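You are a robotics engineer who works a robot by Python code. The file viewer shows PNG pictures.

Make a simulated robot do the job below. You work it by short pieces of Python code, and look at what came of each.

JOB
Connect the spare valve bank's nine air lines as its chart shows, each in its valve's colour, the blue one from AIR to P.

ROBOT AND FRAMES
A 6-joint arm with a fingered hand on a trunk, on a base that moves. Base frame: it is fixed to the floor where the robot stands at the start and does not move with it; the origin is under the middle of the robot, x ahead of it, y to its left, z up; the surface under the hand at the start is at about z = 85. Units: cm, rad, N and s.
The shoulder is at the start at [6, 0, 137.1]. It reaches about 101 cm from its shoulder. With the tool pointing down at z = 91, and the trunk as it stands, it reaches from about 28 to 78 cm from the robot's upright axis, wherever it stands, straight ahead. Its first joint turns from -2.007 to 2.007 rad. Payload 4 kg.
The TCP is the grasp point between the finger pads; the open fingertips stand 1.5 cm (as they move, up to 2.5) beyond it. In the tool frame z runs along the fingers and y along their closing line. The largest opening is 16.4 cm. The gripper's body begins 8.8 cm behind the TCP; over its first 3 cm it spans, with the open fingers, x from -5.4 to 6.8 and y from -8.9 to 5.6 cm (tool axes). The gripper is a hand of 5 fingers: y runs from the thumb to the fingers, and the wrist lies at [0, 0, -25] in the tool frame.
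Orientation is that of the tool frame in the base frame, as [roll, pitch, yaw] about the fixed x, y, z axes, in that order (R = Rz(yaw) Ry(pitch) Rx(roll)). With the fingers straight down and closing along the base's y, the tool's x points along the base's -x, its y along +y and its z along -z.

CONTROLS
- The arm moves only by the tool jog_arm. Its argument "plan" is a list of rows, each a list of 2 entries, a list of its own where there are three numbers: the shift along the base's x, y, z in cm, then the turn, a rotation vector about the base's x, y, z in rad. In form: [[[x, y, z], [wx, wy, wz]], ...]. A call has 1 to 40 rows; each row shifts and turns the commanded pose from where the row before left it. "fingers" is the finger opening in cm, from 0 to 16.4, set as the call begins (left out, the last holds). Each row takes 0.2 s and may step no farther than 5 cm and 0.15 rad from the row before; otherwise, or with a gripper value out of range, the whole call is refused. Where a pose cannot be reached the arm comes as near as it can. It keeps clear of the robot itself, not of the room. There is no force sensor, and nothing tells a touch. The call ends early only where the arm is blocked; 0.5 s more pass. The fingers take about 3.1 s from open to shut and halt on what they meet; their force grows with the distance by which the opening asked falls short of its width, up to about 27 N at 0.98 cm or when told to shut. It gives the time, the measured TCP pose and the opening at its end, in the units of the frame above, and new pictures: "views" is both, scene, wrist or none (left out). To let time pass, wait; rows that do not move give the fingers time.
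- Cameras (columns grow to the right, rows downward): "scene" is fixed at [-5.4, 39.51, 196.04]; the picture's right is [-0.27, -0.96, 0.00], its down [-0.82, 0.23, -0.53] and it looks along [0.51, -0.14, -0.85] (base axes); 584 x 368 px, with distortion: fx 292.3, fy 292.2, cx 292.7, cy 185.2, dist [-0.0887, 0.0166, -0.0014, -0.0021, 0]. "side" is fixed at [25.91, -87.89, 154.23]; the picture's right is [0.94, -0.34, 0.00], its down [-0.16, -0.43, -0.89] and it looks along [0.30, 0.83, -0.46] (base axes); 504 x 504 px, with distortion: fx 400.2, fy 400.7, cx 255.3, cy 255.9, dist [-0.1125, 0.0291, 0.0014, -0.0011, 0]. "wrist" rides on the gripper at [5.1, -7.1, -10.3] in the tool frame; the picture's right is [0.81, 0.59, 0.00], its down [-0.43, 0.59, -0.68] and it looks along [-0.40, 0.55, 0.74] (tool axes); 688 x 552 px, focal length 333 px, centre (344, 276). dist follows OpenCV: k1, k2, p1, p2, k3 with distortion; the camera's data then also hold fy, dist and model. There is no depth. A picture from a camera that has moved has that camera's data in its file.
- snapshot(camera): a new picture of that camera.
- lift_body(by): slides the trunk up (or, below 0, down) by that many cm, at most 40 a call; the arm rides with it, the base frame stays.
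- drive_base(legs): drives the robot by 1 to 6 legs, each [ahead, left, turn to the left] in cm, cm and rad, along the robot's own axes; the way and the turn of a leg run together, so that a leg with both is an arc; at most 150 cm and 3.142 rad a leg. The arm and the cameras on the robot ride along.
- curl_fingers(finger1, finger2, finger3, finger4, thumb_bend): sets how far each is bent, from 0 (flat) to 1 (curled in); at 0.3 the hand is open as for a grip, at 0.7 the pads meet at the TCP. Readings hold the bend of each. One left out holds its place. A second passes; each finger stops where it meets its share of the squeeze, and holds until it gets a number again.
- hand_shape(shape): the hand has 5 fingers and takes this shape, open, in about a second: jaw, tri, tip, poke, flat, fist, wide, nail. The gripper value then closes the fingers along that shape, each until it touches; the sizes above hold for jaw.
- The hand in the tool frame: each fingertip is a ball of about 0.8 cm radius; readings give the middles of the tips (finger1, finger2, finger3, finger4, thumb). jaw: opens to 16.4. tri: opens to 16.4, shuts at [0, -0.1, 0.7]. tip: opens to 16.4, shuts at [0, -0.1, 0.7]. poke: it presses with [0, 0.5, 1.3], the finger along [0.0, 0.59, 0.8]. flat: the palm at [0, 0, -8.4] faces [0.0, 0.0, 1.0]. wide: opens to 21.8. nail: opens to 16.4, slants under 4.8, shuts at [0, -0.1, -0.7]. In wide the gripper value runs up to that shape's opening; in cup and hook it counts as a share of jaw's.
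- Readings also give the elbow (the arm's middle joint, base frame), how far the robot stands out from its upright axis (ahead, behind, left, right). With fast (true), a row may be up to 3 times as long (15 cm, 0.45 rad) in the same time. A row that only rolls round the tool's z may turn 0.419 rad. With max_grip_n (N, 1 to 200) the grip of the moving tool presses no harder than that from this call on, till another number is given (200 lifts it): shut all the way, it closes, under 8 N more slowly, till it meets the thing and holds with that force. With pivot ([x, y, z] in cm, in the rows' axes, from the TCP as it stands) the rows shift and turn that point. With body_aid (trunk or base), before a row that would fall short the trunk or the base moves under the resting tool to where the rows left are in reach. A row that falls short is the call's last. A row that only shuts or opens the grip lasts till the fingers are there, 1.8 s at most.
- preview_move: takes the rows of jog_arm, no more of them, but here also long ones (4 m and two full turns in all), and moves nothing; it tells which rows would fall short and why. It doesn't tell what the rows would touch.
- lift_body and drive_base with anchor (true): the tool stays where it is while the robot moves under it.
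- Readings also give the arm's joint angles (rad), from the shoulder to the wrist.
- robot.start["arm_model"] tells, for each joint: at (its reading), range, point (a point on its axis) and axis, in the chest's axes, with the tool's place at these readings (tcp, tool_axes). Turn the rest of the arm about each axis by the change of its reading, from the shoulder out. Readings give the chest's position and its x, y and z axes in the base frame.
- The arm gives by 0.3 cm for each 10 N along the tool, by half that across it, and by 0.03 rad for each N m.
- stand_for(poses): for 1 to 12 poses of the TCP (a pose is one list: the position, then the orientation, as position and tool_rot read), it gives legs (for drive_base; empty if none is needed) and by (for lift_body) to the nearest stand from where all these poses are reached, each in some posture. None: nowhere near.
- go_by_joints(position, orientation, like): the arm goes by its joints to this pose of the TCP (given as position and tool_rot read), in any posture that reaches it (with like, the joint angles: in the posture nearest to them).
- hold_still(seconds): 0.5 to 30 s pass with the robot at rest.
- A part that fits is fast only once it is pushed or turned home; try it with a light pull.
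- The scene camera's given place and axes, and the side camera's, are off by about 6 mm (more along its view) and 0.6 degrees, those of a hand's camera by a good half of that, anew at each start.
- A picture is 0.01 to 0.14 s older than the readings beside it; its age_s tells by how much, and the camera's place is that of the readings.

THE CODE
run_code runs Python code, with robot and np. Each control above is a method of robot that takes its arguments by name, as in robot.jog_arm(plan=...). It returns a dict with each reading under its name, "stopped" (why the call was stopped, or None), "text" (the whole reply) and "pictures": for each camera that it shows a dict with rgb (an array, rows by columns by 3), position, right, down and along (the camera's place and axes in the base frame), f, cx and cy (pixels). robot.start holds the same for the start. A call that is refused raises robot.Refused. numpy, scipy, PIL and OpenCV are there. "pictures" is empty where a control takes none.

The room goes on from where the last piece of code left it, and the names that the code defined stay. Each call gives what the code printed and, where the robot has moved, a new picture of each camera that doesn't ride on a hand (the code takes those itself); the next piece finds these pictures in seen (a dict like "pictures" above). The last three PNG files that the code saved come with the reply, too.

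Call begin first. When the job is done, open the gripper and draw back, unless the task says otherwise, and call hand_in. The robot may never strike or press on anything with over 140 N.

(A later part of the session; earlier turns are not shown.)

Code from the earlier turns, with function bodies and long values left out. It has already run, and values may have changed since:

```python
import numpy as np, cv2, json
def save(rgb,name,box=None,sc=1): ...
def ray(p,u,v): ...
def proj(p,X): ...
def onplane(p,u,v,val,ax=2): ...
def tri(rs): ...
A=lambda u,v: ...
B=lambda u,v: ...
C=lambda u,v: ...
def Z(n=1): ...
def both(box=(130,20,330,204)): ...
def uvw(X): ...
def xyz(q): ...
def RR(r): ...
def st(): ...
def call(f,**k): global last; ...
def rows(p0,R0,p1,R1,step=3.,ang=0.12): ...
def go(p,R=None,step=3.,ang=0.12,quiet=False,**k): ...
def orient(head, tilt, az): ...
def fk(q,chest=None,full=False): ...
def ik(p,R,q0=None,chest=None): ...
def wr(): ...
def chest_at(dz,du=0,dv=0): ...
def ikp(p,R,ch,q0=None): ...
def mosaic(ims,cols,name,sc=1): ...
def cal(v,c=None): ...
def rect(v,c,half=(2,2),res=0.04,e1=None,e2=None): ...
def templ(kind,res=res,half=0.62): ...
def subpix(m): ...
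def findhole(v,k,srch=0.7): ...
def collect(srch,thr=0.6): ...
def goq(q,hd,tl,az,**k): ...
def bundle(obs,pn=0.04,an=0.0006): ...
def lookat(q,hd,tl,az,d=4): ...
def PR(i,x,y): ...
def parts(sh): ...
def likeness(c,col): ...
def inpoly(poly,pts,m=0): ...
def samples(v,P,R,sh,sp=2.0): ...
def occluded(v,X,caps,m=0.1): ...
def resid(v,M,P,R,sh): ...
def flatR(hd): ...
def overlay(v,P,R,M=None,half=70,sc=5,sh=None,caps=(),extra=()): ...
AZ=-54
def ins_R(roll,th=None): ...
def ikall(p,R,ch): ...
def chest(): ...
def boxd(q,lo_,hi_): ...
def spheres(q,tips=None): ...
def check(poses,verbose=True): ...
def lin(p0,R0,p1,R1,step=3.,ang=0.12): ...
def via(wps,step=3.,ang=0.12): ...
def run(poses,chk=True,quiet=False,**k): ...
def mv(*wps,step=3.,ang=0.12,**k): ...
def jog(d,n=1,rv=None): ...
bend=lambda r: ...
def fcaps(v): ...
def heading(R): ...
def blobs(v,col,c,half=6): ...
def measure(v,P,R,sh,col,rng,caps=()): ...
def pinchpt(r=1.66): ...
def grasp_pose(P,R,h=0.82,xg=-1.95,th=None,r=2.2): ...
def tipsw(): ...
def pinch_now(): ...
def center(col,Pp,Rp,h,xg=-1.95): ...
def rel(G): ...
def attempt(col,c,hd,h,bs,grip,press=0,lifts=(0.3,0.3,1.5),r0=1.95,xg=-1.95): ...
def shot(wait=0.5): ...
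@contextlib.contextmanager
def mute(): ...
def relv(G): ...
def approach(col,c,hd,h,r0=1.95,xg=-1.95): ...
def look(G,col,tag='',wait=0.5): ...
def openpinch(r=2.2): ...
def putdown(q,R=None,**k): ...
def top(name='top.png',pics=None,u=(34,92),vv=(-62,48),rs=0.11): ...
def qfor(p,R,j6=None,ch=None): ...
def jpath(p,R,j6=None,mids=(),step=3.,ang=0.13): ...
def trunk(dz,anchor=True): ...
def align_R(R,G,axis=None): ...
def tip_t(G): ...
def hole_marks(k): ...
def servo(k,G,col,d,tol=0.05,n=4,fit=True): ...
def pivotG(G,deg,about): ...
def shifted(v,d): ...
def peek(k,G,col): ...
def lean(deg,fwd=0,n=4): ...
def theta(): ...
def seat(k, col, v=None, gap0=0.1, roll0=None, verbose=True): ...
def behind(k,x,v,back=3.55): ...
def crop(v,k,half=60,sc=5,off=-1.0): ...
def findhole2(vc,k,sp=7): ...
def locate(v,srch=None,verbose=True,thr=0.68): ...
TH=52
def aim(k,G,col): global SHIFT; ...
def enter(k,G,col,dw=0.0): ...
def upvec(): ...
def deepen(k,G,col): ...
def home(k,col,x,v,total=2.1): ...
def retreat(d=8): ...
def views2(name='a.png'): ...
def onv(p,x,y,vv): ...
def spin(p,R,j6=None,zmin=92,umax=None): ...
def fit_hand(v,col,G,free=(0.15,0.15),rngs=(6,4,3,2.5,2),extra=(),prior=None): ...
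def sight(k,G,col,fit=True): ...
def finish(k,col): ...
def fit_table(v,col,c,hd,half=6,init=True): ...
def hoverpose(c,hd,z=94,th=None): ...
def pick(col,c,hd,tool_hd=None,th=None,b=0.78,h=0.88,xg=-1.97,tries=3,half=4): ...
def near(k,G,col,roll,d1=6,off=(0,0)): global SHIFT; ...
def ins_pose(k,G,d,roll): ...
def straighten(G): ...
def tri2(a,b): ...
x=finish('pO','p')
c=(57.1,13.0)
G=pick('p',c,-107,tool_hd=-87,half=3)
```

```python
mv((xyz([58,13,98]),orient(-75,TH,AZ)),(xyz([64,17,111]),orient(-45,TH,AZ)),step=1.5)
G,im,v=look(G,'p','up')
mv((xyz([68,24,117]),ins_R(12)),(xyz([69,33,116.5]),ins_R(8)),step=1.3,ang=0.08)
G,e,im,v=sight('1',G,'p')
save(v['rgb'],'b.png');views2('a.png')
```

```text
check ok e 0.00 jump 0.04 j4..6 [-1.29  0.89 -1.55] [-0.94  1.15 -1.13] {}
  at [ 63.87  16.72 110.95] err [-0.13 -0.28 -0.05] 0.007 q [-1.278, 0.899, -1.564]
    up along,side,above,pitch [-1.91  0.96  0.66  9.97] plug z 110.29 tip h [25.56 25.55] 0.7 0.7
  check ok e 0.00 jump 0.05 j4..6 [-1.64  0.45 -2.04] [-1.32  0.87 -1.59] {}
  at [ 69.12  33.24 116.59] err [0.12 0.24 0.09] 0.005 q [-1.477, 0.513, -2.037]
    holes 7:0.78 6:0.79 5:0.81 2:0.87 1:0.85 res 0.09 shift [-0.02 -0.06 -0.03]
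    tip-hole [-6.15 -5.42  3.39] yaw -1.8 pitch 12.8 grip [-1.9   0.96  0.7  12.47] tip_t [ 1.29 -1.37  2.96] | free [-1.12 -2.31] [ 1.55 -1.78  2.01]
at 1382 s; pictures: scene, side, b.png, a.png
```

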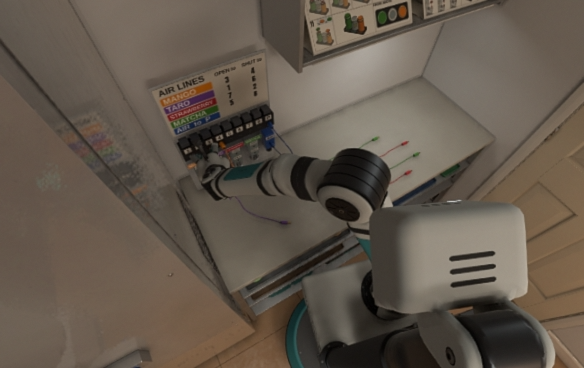

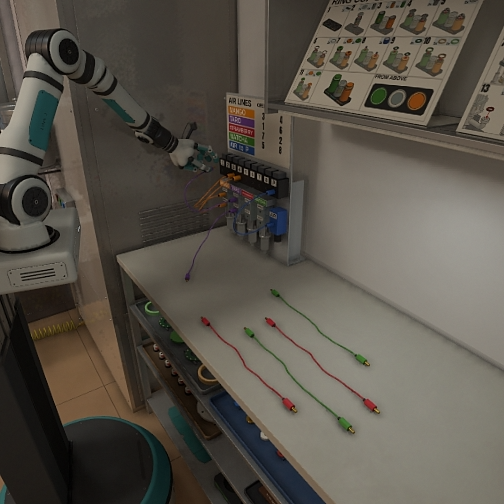

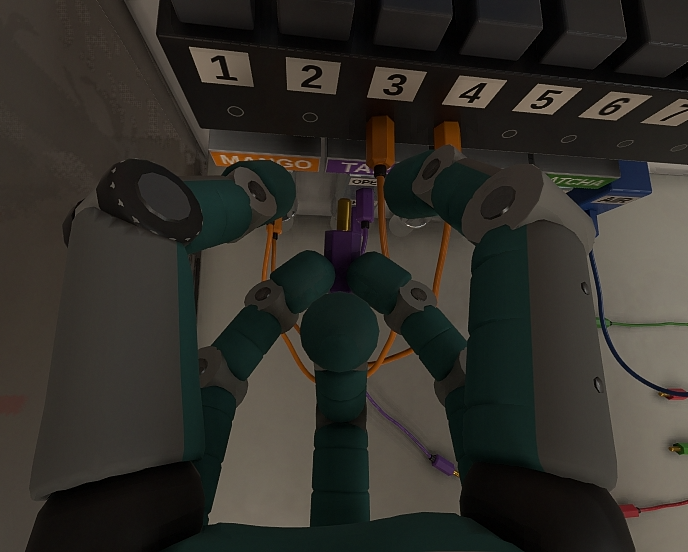

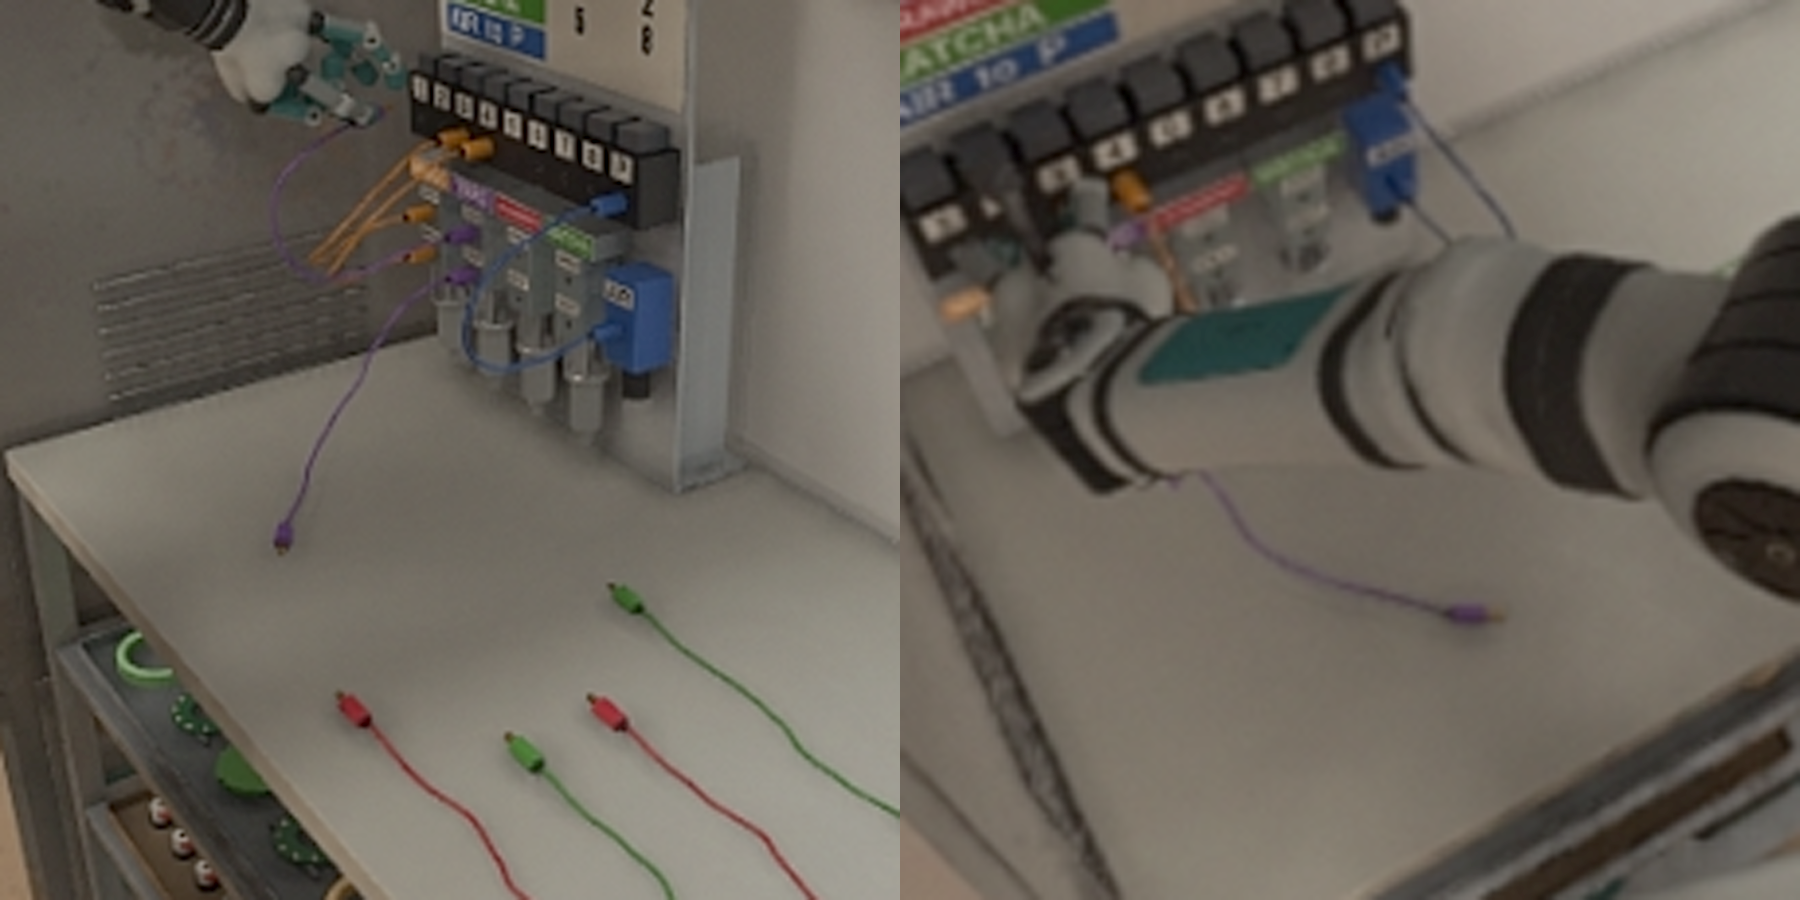

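```python
G=near('1',G,'p',0,d1=4.5,off=(0,0.3))
print(theta())
views2('b.png')
```

```text
check ok e 0.00 jump 0.17 j4..6 [-1.36  0.4  -2.54] [-0.9   0.47 -2.14] {}
  at [ 71.04  38.42 114.07] err [ 0.17  0.09 -0.  ] 0.005 q [-0.883, 0.407, -2.552]
    holes 2:0.79 1:0.85 rO:0.76 res 0.41 shift [-0.03 -0.03  0.07]
    tip-hole [-4.39  0.08  0.42] yaw 0.4 pitch 3.0 grip [-1.89  0.96  0.69 13.12] tip_t [ 1.29 -1.4   2.93] | free [-0.93  2.97] [ 1.6  -1.81  1.95]
  check ok e 0.00 jump 0.03 j4..6 [-0.88  0.41 -2.56] [-0.87  0.42 -2.56] {}
  at [ 72.22  38.26 113.64] err [-0.19 -0.14 -0.02] 0.005 q [-0.892, 0.412, -2.548]
    holes 2:0.77 1:0.78 res 0.12 shift [ 0.03 -0.03  0.06]
    tip-hole [-3.1  -0.08 -0.08] yaw 0.1 pitch 2.4 grip [-1.89  0.96  0.7  12.2 ] tip_t [ 1.27 -1.36  2.97] | free [ 0.71 12.36] [ 1.27 -1.37  2.98]
42.22498505316334
at 1386 s; pictures: scene, side, a.png, b.png
```

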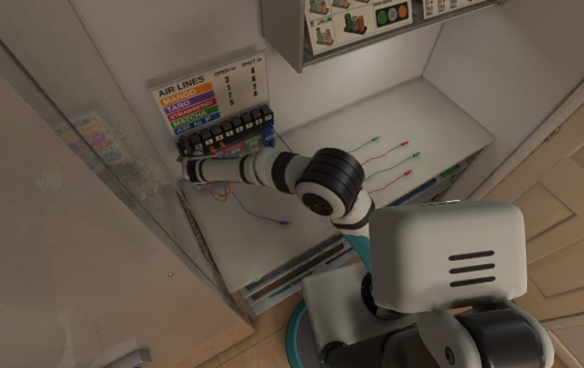

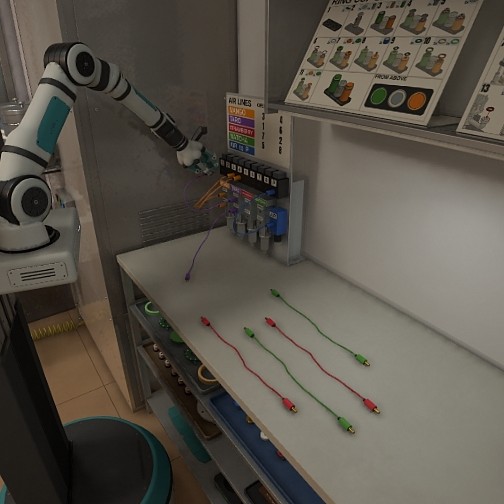

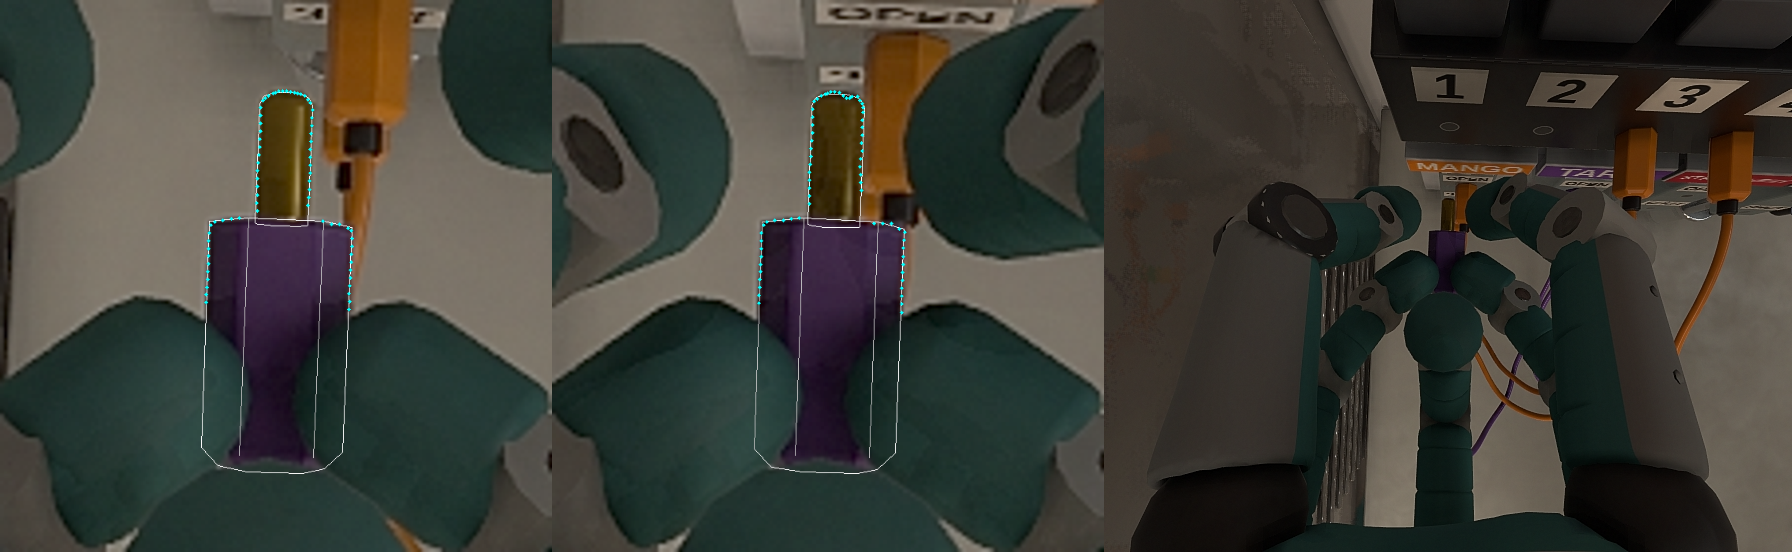

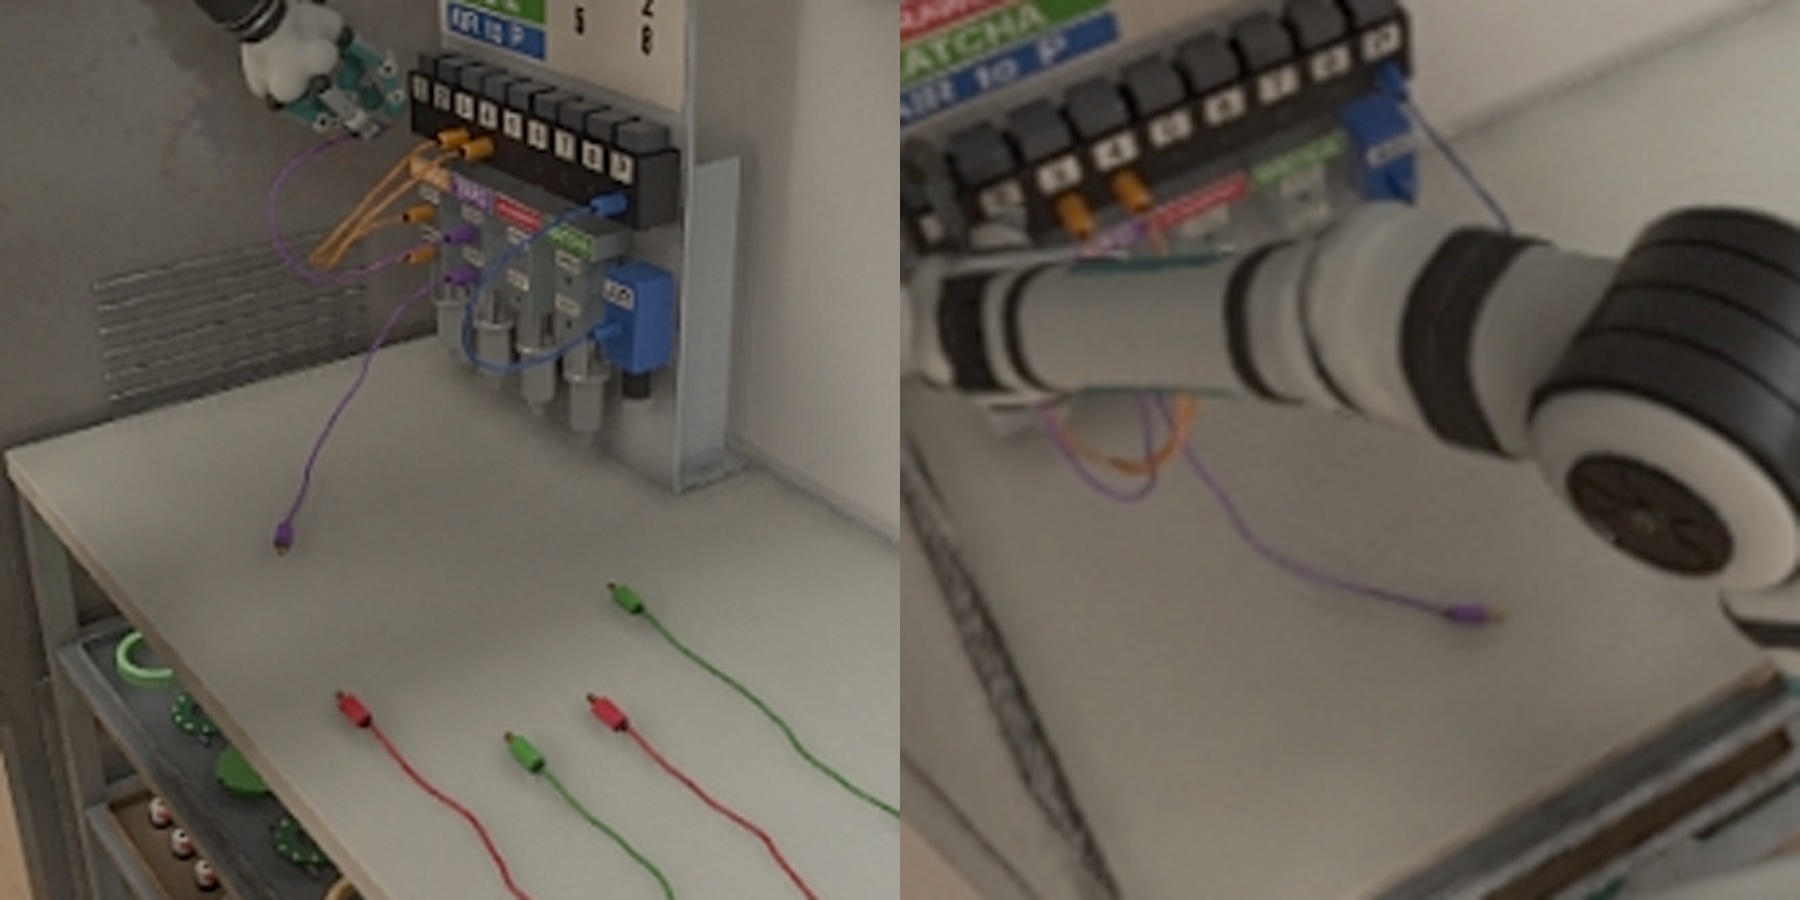

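```python
e=enter('1',G,'p')
```

```text
tip-hole [-3.09 -0.08 -0.1 ] holes 2 shift [ 0.04 -0.03  0.03]
    tip-hole [-1.33  0.05 -0.  ] holes 1 shift [-0.05  0.05  0.03]
    tip-hole [-0.62  0.03  0.  ] holes 1 shift [-0.04 -0.02  0.03]
    tip-hole [ 0.14 -0.17  0.01] holes 1 shift [-0.23 -0.16  0.06]
    tips [0.69, 0.77, 0.26] [-0.87, -0.39, 0.37] theta 42.3
at 1392 s; pictures: scene, side, a.png
```

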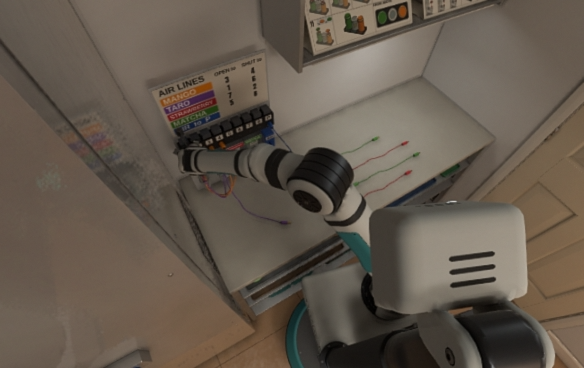

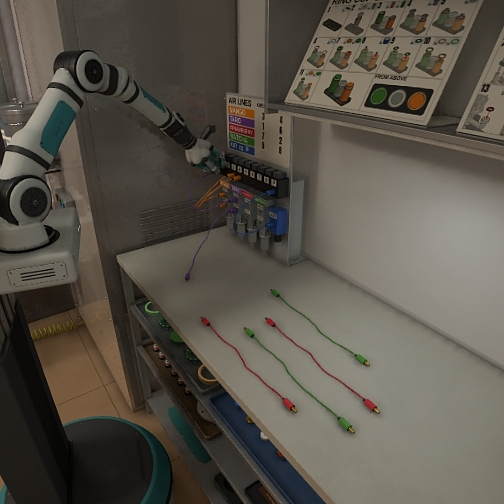

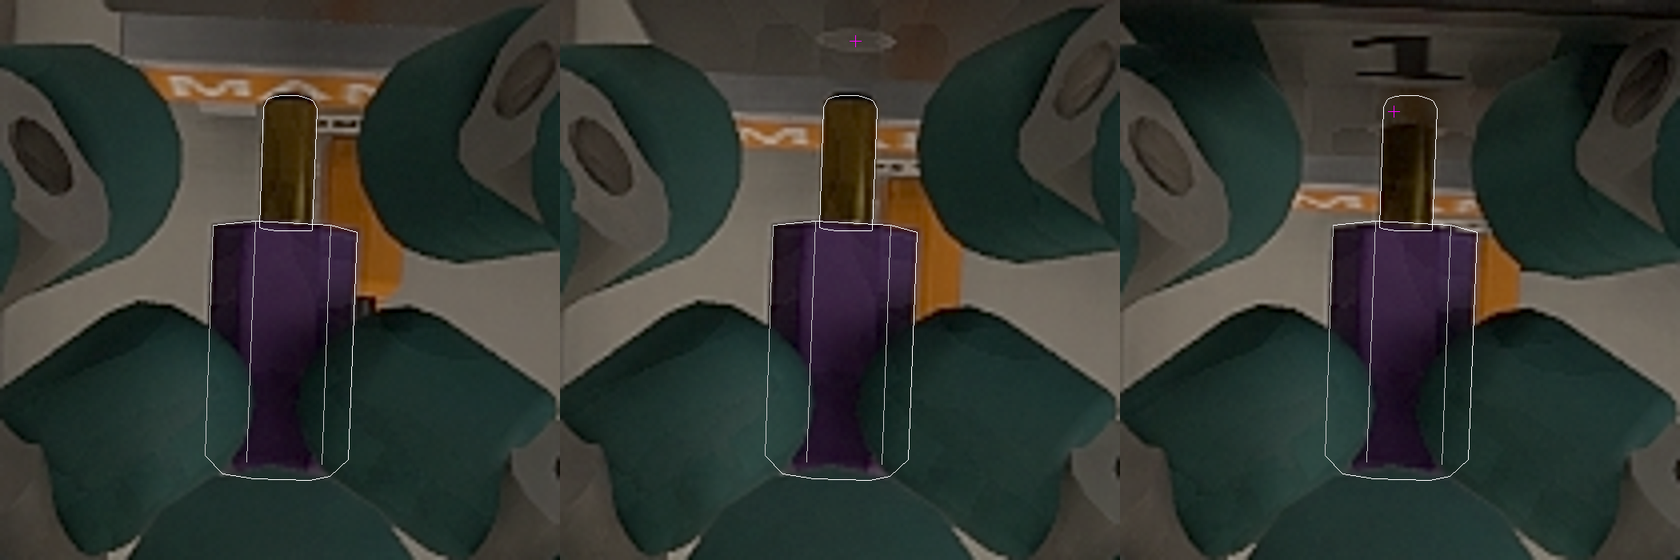

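```python
SHIFT=xyz([-0.03,0,0.04])
straighten(G)
x=finish('1','p');print(x)
```

```text
straighten [0.   0.01 0.12]
    pinch [-2.21  0.08  0.47] theta 47.7
    no holes seen
    seat gap 0.50 off [ 0.07 -0.02] roll,pitch,yaw [-3.72 -1.63 -0.22] n 60
    to behind [-0.39 -0.08 -0.8 ]
    clamp [-4.26  0.02  0.19]
    cmd 0.9 pinch [-3.69  0.06  0.22] tcp [0.66 0.07 0.17]
    cmd 1.4 pinch [-3.63 -0.05  0.12] tcp [ 0.85 -0.03  0.3 ]
    cmd 1.8 pinch [-3.54  0.08  0.06] tcp [1.06 0.08 0.25]
    cmd 2.1 pinch [-3.49  0.    0.11] tcp [1.13 0.04 0.39]
    no holes seen
    seat gap -0.02 off [-0.03  0.07] roll,pitch,yaw [-3.98 -0.17 -0.18] n 69
[-0.02 -0.03  0.07 -0.07 -0.   -0.  ]
at 1413 s; pictures: scene, side, c.png
```

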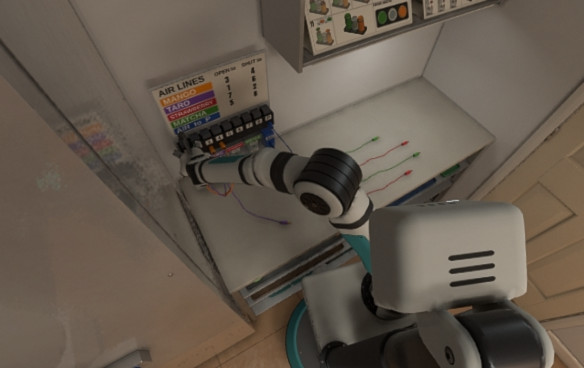

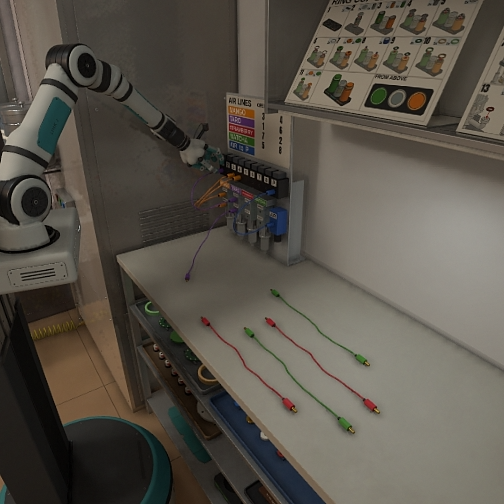

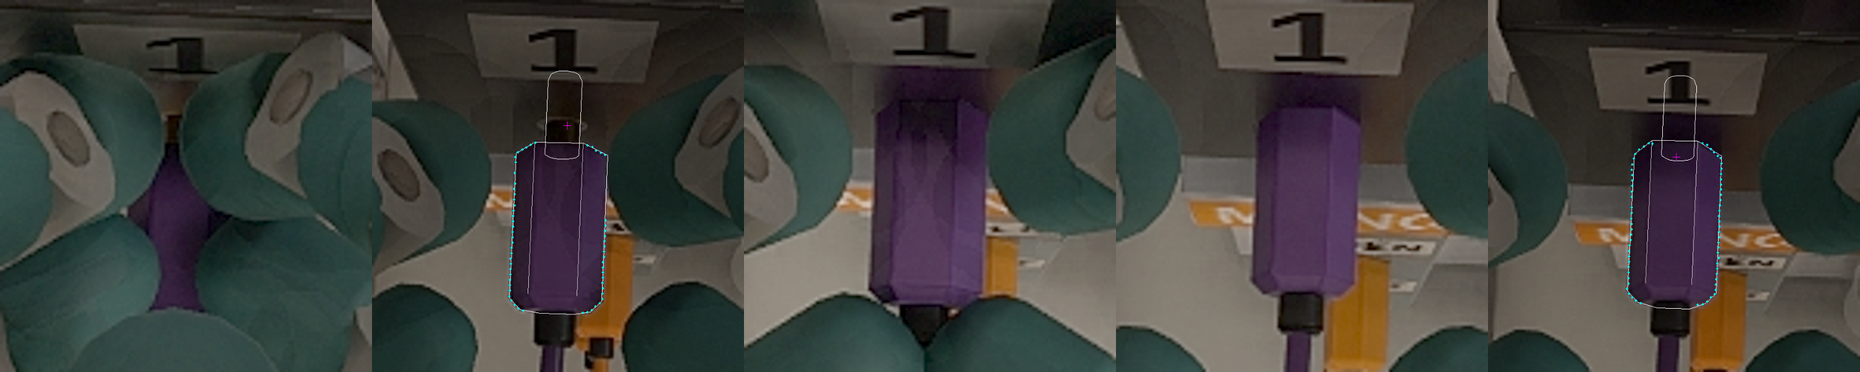

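```python
retreat(9)
mv((xyz([60,30,124]),None),(xyz([53,18,118]),ins_R(10)),step=2.5)
for c in ((43.2,-8.7),(57.8,-19.3),(50.5,-19.7),(68.3,-8.5)):
  for dz in (-5,-15):
    print(c,dz,[(hd,[np.round(q[3:],2) for z in (87,95) for q in ikall(*hoverpose(c,hd,z),chest_at(dz,0,10))]) for hd in (70,80,90)])
```

```text
check ok e 0.00 jump 0.10 j4..6 [-1.79  0.4  -2.45] [-1.01  0.45 -1.81] {}
  at [ 52.9   17.86 118.27] err [-0.1  -0.14  0.27] 0.005 q [-1.801, 0.445, -1.806]
(43.2, -8.7) -5 [(70, [array([ 1.69,  0.9 ,  1.04, -0.39]), array([ 1.81,  0.84,  1.1 , -0.32])]), (80, [array([ 1.59,  0.76,  1.12, -0.36]), array([ 1.7 ,  0.71,  1.18, -0.3 ])]), (90, [array([ 1.49,  0.64,  1.19, -0.35]), array([ 1.59,  0.6 ,  1.27, -0.3 ])])]
(43.2, -8.7) -15 [(70, [array([ 1.87,  0.87,  1.1 , -0.31]), array([ 1.93,  0.8 ,  1.19, -0.22])]), (80, [array([ 1.76,  0.73,  1.18, -0.3 ]), array([ 1.81,  0.69,  1.28, -0.22])]), (90, [array([ 1.66,  0.62,  1.26, -0.3 ]), array([ 1.71,  0.58,  1.36, -0.24])])]
(57.8, -19.3) -5 [(70, [array([0.89, 0.81, 1.34, 0.03]), array([1.05, 0.79, 1.38, 0.04])]), (80, []), (90, [])]
(57.8, -19.3) -15 [(70, [array([1.13, 0.8 , 1.36, 0.05])]), (80, []), (90, [])]
(50.5, -19.7) -5 [(70, [array([ 1.16,  0.77,  1.28, -0.12]), array([ 1.29,  0.75,  1.33, -0.09])]), (80, [array([ 0.99,  0.66,  1.4 , -0.12])]), (90, [])]
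(50.5, -19.7) -15 [(70, [array([ 1.36,  0.76,  1.31, -0.09]), array([ 1.41,  0.73,  1.4 , -0.03])]), (80, []), (90, [])]
(68.3, -8.5) -5 [(70, [array([0.81, 0.94, 1.25, 0.17]), array([1.  , 0.92, 1.28, 0.17])]), (80, []), (90, [])]
(68.3, -8.5) -15 [(70, [array([1.07, 0.93, 1.26, 0.18]), array([1.16, 0.9 , 1.32, 0.23])]), (80, []), (90, [])]
at 1419 s; pictures: scene, side
```

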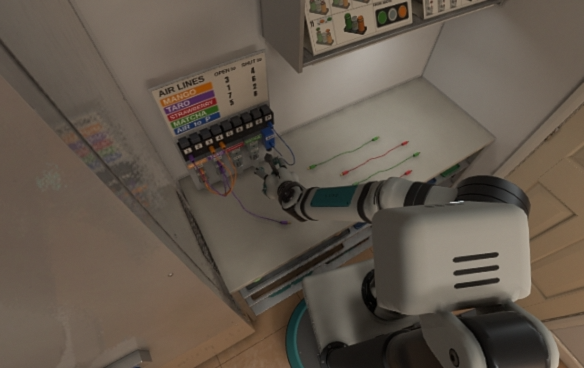

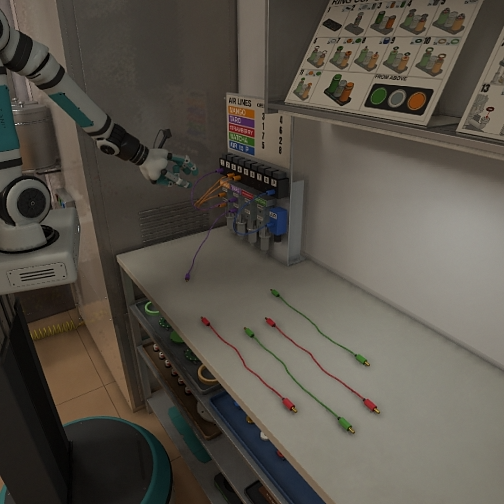

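```python
c=(43.2,-8.7)
mv((xyz([52,8,112]),None),step=2.5)
spin(*hoverpose(c,84,102),0.0)
mv(hoverpose(c,86))
G=pick('r',c,90,tool_hd=86)
for dv in (10,0):
 for dz in (-30,-40,-50):
  for roll in (-25,-40):
    print(dv,dz,roll,[np.round(q[3:],2) for th in (42,50) for q in ikall(xyz([76,21.5,100]),ins_R(roll,th),chest_at(dz,0,dv))])
```

```text
CHECK BAD e 2.43 jump 0.19 j4..6 [-2.58  0.36 -1.69] [-1.95  0.42 -1.23] {}
Traceback (most recent call last):
  File "code108", line 2, in <module>
    mv((xyz([52,8,112]),None),step=2.5)
    ~~^^^^^^^^^^^^^^^^^^^^^^^^^^^^^^^^^
  File "code17", line 46, in mv
    def mv(*wps,step=3.,ang=0.12,**k): return run(via(wps,step,ang),**k)
                                              ~~~^^^^^^^^^^^^^^^^^^^^^^^
  File "code17", line 36, in run
    if not ok or any(d<(0 if kk[1]!='tip' else -0.4) for kk,d in near.items()): raise RuntimeError('path refused by my check '+str(near))
                                                                                ^^^^^^^^^^^^^^^^^^^^^^^^^^^^^^^^^^^^^^^^^^^^^^^^^^^^^^^^^
RuntimeError: path refused by my check {}
at 1419 s; pictures: none, as the robot has not moved
```

```python
c=(43.2,-8.7)
spin(xyz([50,12,114]),orient(55,TH,AZ),0.0)
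mv(hoverpose(c,82,102),step=2.5)
mv(hoverpose(c,86))
G=pick('r',c,90,tool_hd=86)
for dv in (10,0):
 for dz in (-30,-40,-50):
  for roll in (-25,-40):
    print(dv,dz,roll,[np.round(q[3:],2) for th in (42,50) for q in ikall(xyz([76,21.5,100]),ins_R(roll,th),chest_at(dz,0,dv))])
```

```text
check ok e 0.00 jump 0.14 j4..6 [-1.66  0.48 -1.81] [1.3  1.05 0.18] {}
  at [ 49.98  11.85 113.64] err [-0.02 -0.15 -0.36] 0.003 q [1.312, 0.911, 0.166]
  check ok e 0.00 jump 0.07 j4..6 [ 0.64  0.96 -0.18] [1.25 1.37 0.12] {}
  at [ 42.89 -12.92 101.83] err [ 0.27 -0.06 -0.17] 0.004 q [0.641, 1.363, -0.182]
  check ok e 0.00 jump 0.06 j4..6 [ 0.64  1.28 -0.26] [ 0.64  1.33 -0.21] {}
  at [ 42.83 -11.29  94.22] err [-0.19  0.    0.22] 0.006 q [0.637, 1.278, -0.26]
  plug [43.08 -8.24 90.21 85.69] n 78 good 76 tip 16
    open [-2.06  1.72  0.1  -0.16] mismatch 4
    closed along,side,above,pitch [-2.    1.06  0.42  4.78] plug z 86.16 tip h [1.33 1.43] 0.7 0.7
    lifted along,side,above,pitch [-2.01  1.06  0.58  6.48] plug z 87.88 tip h [3.16 3.26] 0.7 0.7
10 -30 -25 [array([1.75, 1.06, 0.29, 1.85]), array([1.85, 1.93, 0.19, 0.99])]
10 -30 -40 [array([1.78, 1.54, 0.48, 1.5 ]), array([1.87, 2.02, 0.42, 1.06])]
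10 -40 -25 [array([1.65, 0.63, 0.44, 2.31]), array([1.76, 0.87, 0.23, 2.08])]
10 -40 -40 [array([1.69, 1.16, 0.53, 1.94]), array([1.8 , 1.51, 0.38, 1.61])]
10 -50 -25 [array([1.47, 0.43, 0.64, 2.54]), array([1.61, 0.45, 0.42, 2.52])]
10 -50 -40 [array([1.54, 0.87, 0.65, 2.29]), array([1.66, 1.01, 0.45, 2.16])]
0 -30 -25 [array([1.68, 0.69, 0.19, 2.33]), array([1.77, 2.67, 0.06, 0.37])]
0 -30 -40 [array([1.73, 1.62, 0.34, 1.54]), array([1.82, 2.31, 0.3 , 0.88])]
0 -40 -25 [array([1.58, 0.33, 0.38, 2.71]), array([1.68, 0.16, 0.17, 2.88])]
0 -40 -40 [array([1.65, 1.07, 0.39, 2.13]), array([1.75, 1.53, 0.22, 1.69])]
0 -50 -25 [array([1.4 , 0.21, 0.6 , 2.84]), array([1.53, 0.07, 0.39, 2.98])]
0 -50 -40 [array([1.49, 0.71, 0.53, 2.53]), array([1.6 , 0.76, 0.32, 2.49])]
at 1445 s; pictures: scene, side, pick0.png
```

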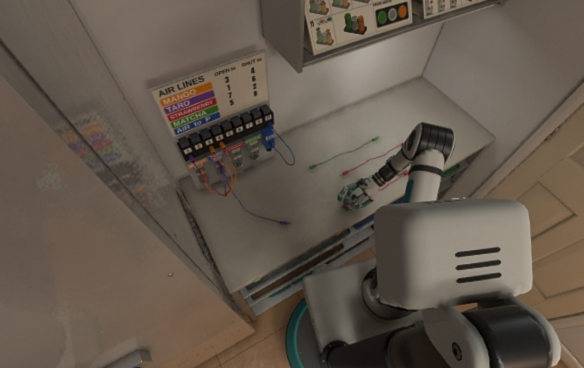

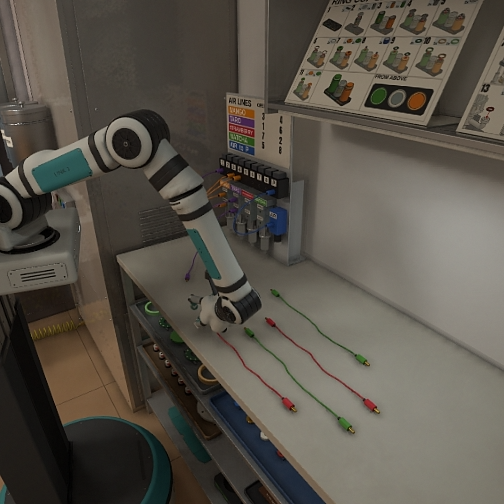

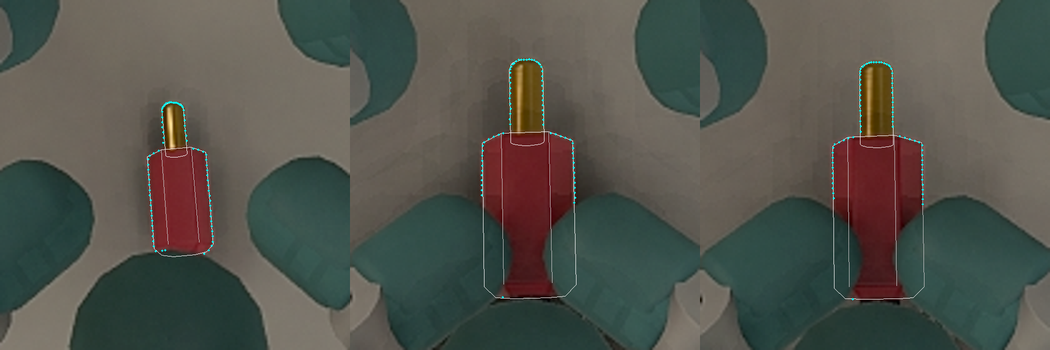

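```python
mv((xyz([46,5,93]),orient(80,TH,AZ)),(xyz([54,13,96]),orient(65,TH,AZ)),(xyz([60,16,100]),orient(48,TH,AZ)),(xyz([67,18.5,104]),orient(35,TH,AZ)),step=1.3)
G,im,v=look(G,'r','dragged');top()
```

```text
check ok e 0.00 jump 0.06 j4..6 [ 0.69  0.56 -0.33] [ 2.08  1.2  -0.06] {}
  at [ 66.9   18.41 103.95] err [-0.1  -0.09 -0.05] 0.006 q [2.056, 0.569, -0.049]
    dragged along,side,above,pitch [-2.01  0.98  0.56 14.09] plug z 103.60 tip h [18.7  18.66] 0.7 0.7
at 1454 s; pictures: scene, side, top.png
```

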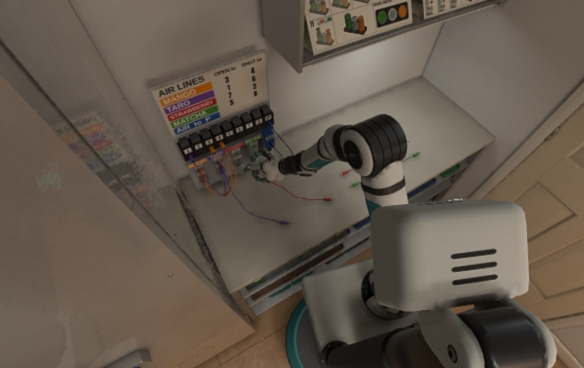

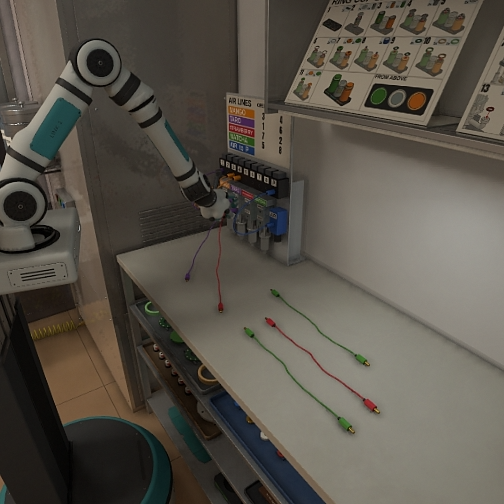

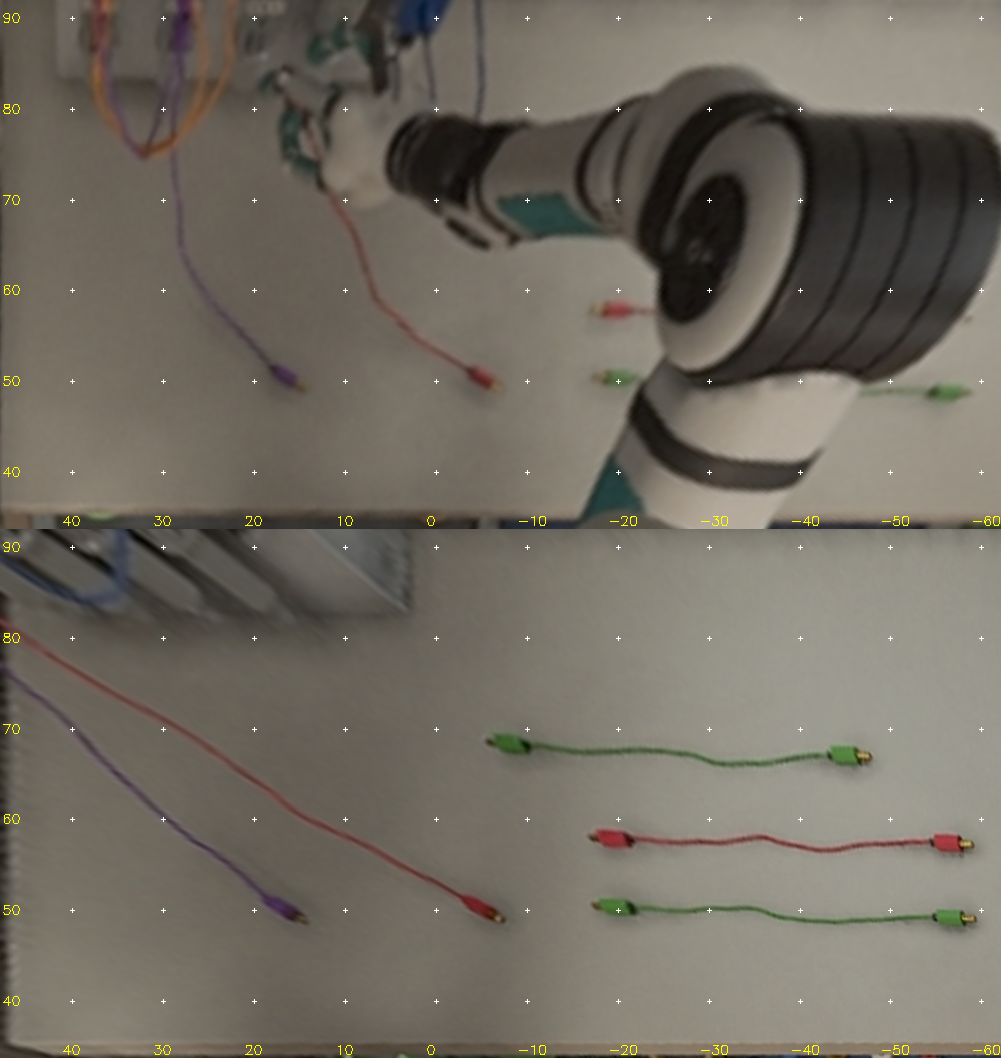

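```python
mv((xyz([65,22.5,106.5]),orient(45,TH,AZ)),(xyz([59,28.5,108]),orient(62,TH,AZ)),(xyz([56,36,106]),orient(75,TH,AZ)),step=1.2)
G,im,v=look(G,'r','dragged')
mv((xyz([55,28,104]),orient(60,TH,AZ)),(xyz([58,19,101]),orient(40,TH,AZ)),step=1.5)
trunk(-30);trunk(-43)
G,im,v=look(G,'r','ready')
p,R=ins_pose('rS',G,8,-33);mv((p+xyz([0,-1.5,0]),R),step=1.5,ang=0.08)
G,e,im1,v=sight('rS',G,'r')
save(v['rgb'],'b.png');top()
```

```text
check ok e 0.00 jump 0.05 j4..6 [ 1.52  0.57 -0.02] [2.01 0.79 0.13] {}
  at [ 55.84  35.95 105.8 ] err [-0.16 -0.05 -0.2 ] 0.006 q [1.536, 0.785, 0.096]
    dragged along,side,above,pitch [-1.99  0.98  0.52 16.51] plug z 105.43 tip h [20.39 20.35] 0.7 0.7
  check ok e 0.00 jump 0.05 j4..6 [ 1.57  0.71 -0.3 ] [2.16 0.78 0.07] {}
  at [ 58.1   19.16 101.03] err [0.1  0.16 0.03] 0.005 q [2.161, 0.7, -0.297]
    ready along,side,above,pitch [-2.    0.98  0.57 17.14] plug z 100.78 tip h [15.85 15.8 ] 0.7 0.7
  check ok e 0.00 jump 0.10 j4..6 [0.94 0.53 1.17] [1.02 0.66 2.05] {}
  at [67.14 19.57 99.8 ] err [-0.05 -0.13 -0.11] 0.002 q [0.946, 0.527, 2.044]
    no holes seen
    tip-hole [-8.15 -1.59 -0.13] yaw -4.2 pitch 6.2 grip [-2.    0.98  0.66 18.53] tip_t [ 1.36 -1.76  2.82] | free [ 0.55 17.41] [ 1.38 -1.77  2.78]
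at 1472 s; pictures: scene, side, b.png, top.png
```

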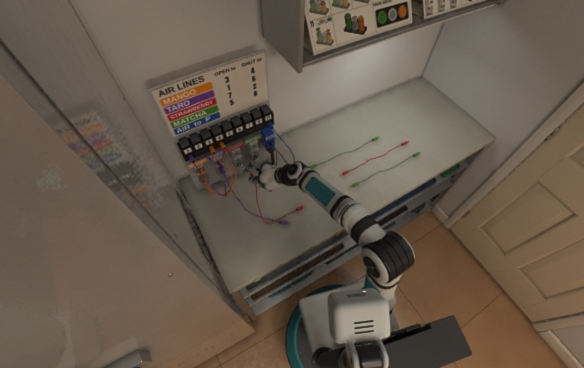

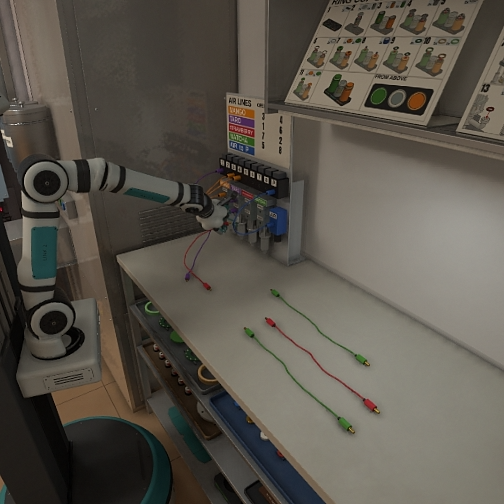

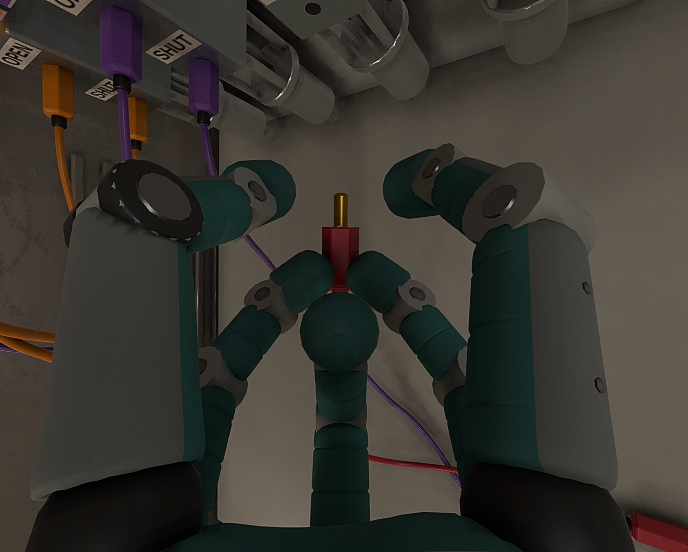

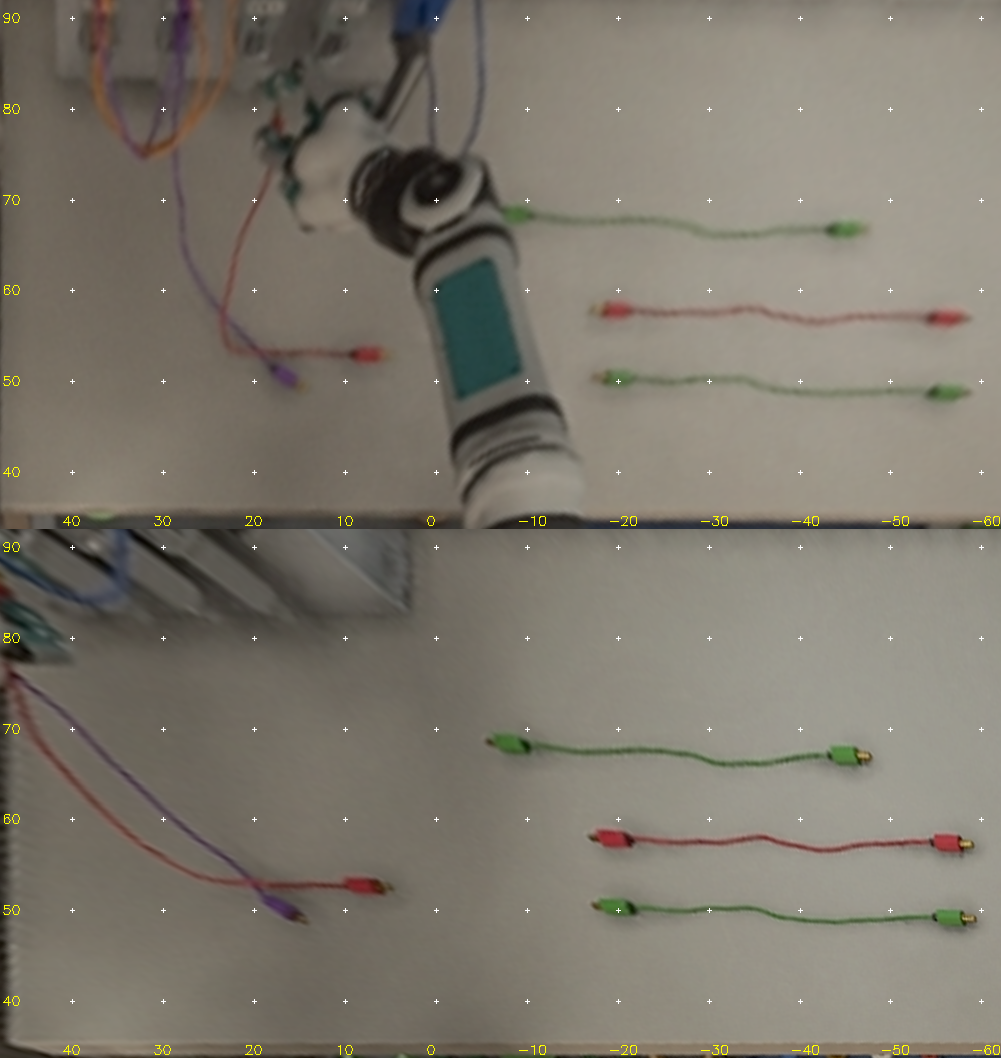

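```python
G=near('rS',G,'r',-33,d1=5,off=(0,0))
print(theta())
```

```text
check ok e 0.00 jump 0.04 j4..6 [0.87 0.53 2.07] [0.93 0.55 2.14] {}
  at [70.16 21.27 99.84] err [-0.04  0.13 -0.14] 0.006 q [0.878, 0.546, 2.136]
    holes rS:0.96 res 0.04 shift [-0.06  0.12  0.07]
    tip-hole [-5.06  0.07  0.06] yaw -3.5 pitch 5.2 grip [-2.    0.98  0.66 18.4 ] tip_t [ 1.36 -1.75  2.82] | free [ 0.61 18.28] [ 1.37 -1.77  2.79]
  check ok e 0.00 jump 0.04 j4..6 [0.85 0.55 2.15] [0.86 0.56 2.16] {}
  at [72.39 21.19 99.8 ] err [ 0.13  0.17 -0.11] 0.006 q [0.859, 0.567, 2.154]
    holes gS:0.97 rO:0.94 rS:0.97 res 0.10 shift [-0.01  0.09  0.07]
    tip-hole [-2.87  0.11 -0.13] yaw -3.1 pitch 4.8 grip [-2.    0.98  0.66 18.19] tip_t [ 1.35 -1.75  2.84] | free [ 0.52 16.86] [ 1.37 -1.77  2.78]
    holes gS:0.97 rO:0.95 rS:0.97 res 0.18 shift [-0.08  0.1   0.01]
    tip-hole [-3.06 -0.13  0.02] yaw -3.5 pitch 4.7 grip [-2.    0.98  0.66 18.2 ] tip_t [ 1.35 -1.75  2.84] | free [ 0.5 16.7] [ 1.37 -1.78  2.77]
39.64778329197359
at 1477 s; pictures: scene, side, a.png
```

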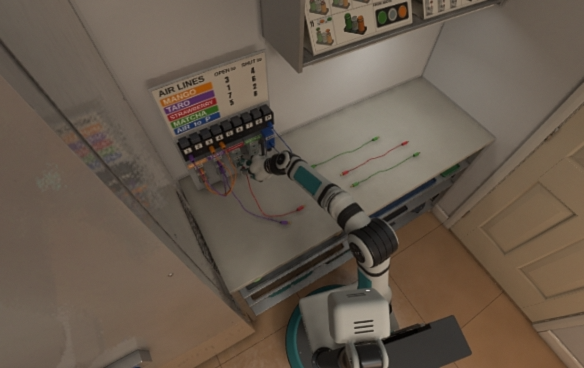

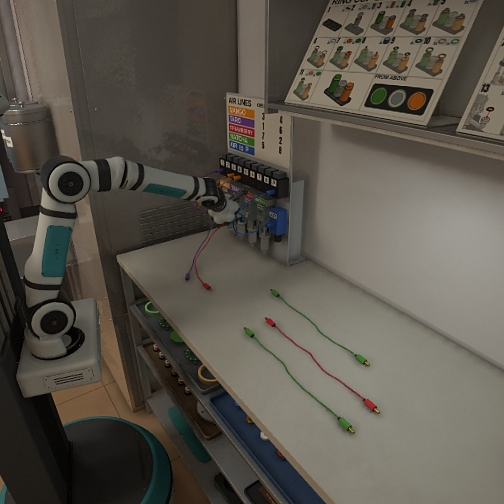

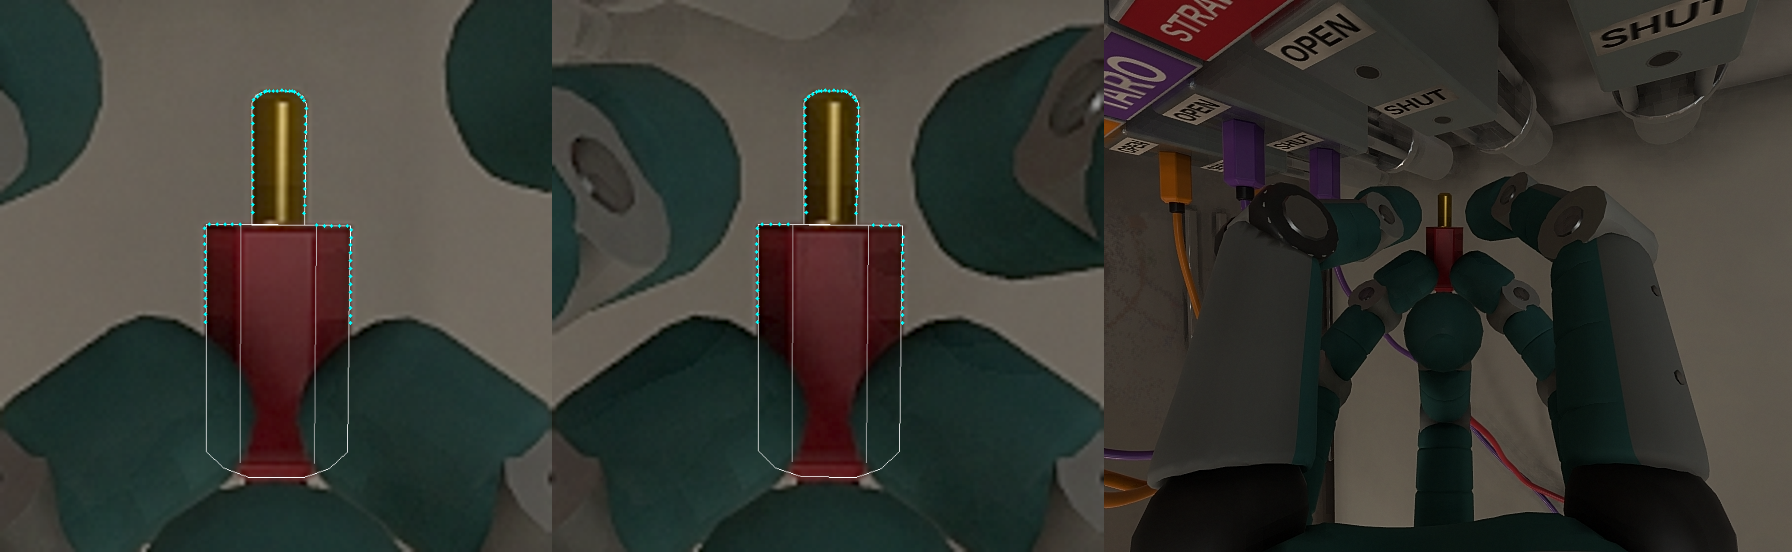

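```python
e=enter('rS',G,'r')
```

```text
tip-hole [-3.08 -0.11  0.01] holes 3 shift [-0.1   0.08  0.04]
    tip-hole [-1.43  0.08  0.09] holes 3 shift [0.01 0.07 0.  ]
    tip-hole [-0.56 -0.06 -0.06] holes 4 shift [-0.04  0.01 -0.05]
    tip-hole [ 0.49  0.02 -0.09] holes 1 shift [ 0.03  0.06 -0.  ]
    tips [0.56, 0.73, 0.4] [-1.11, -0.46, 0.37] theta 39.4
at 1482 s; pictures: scene, side, a.png
```

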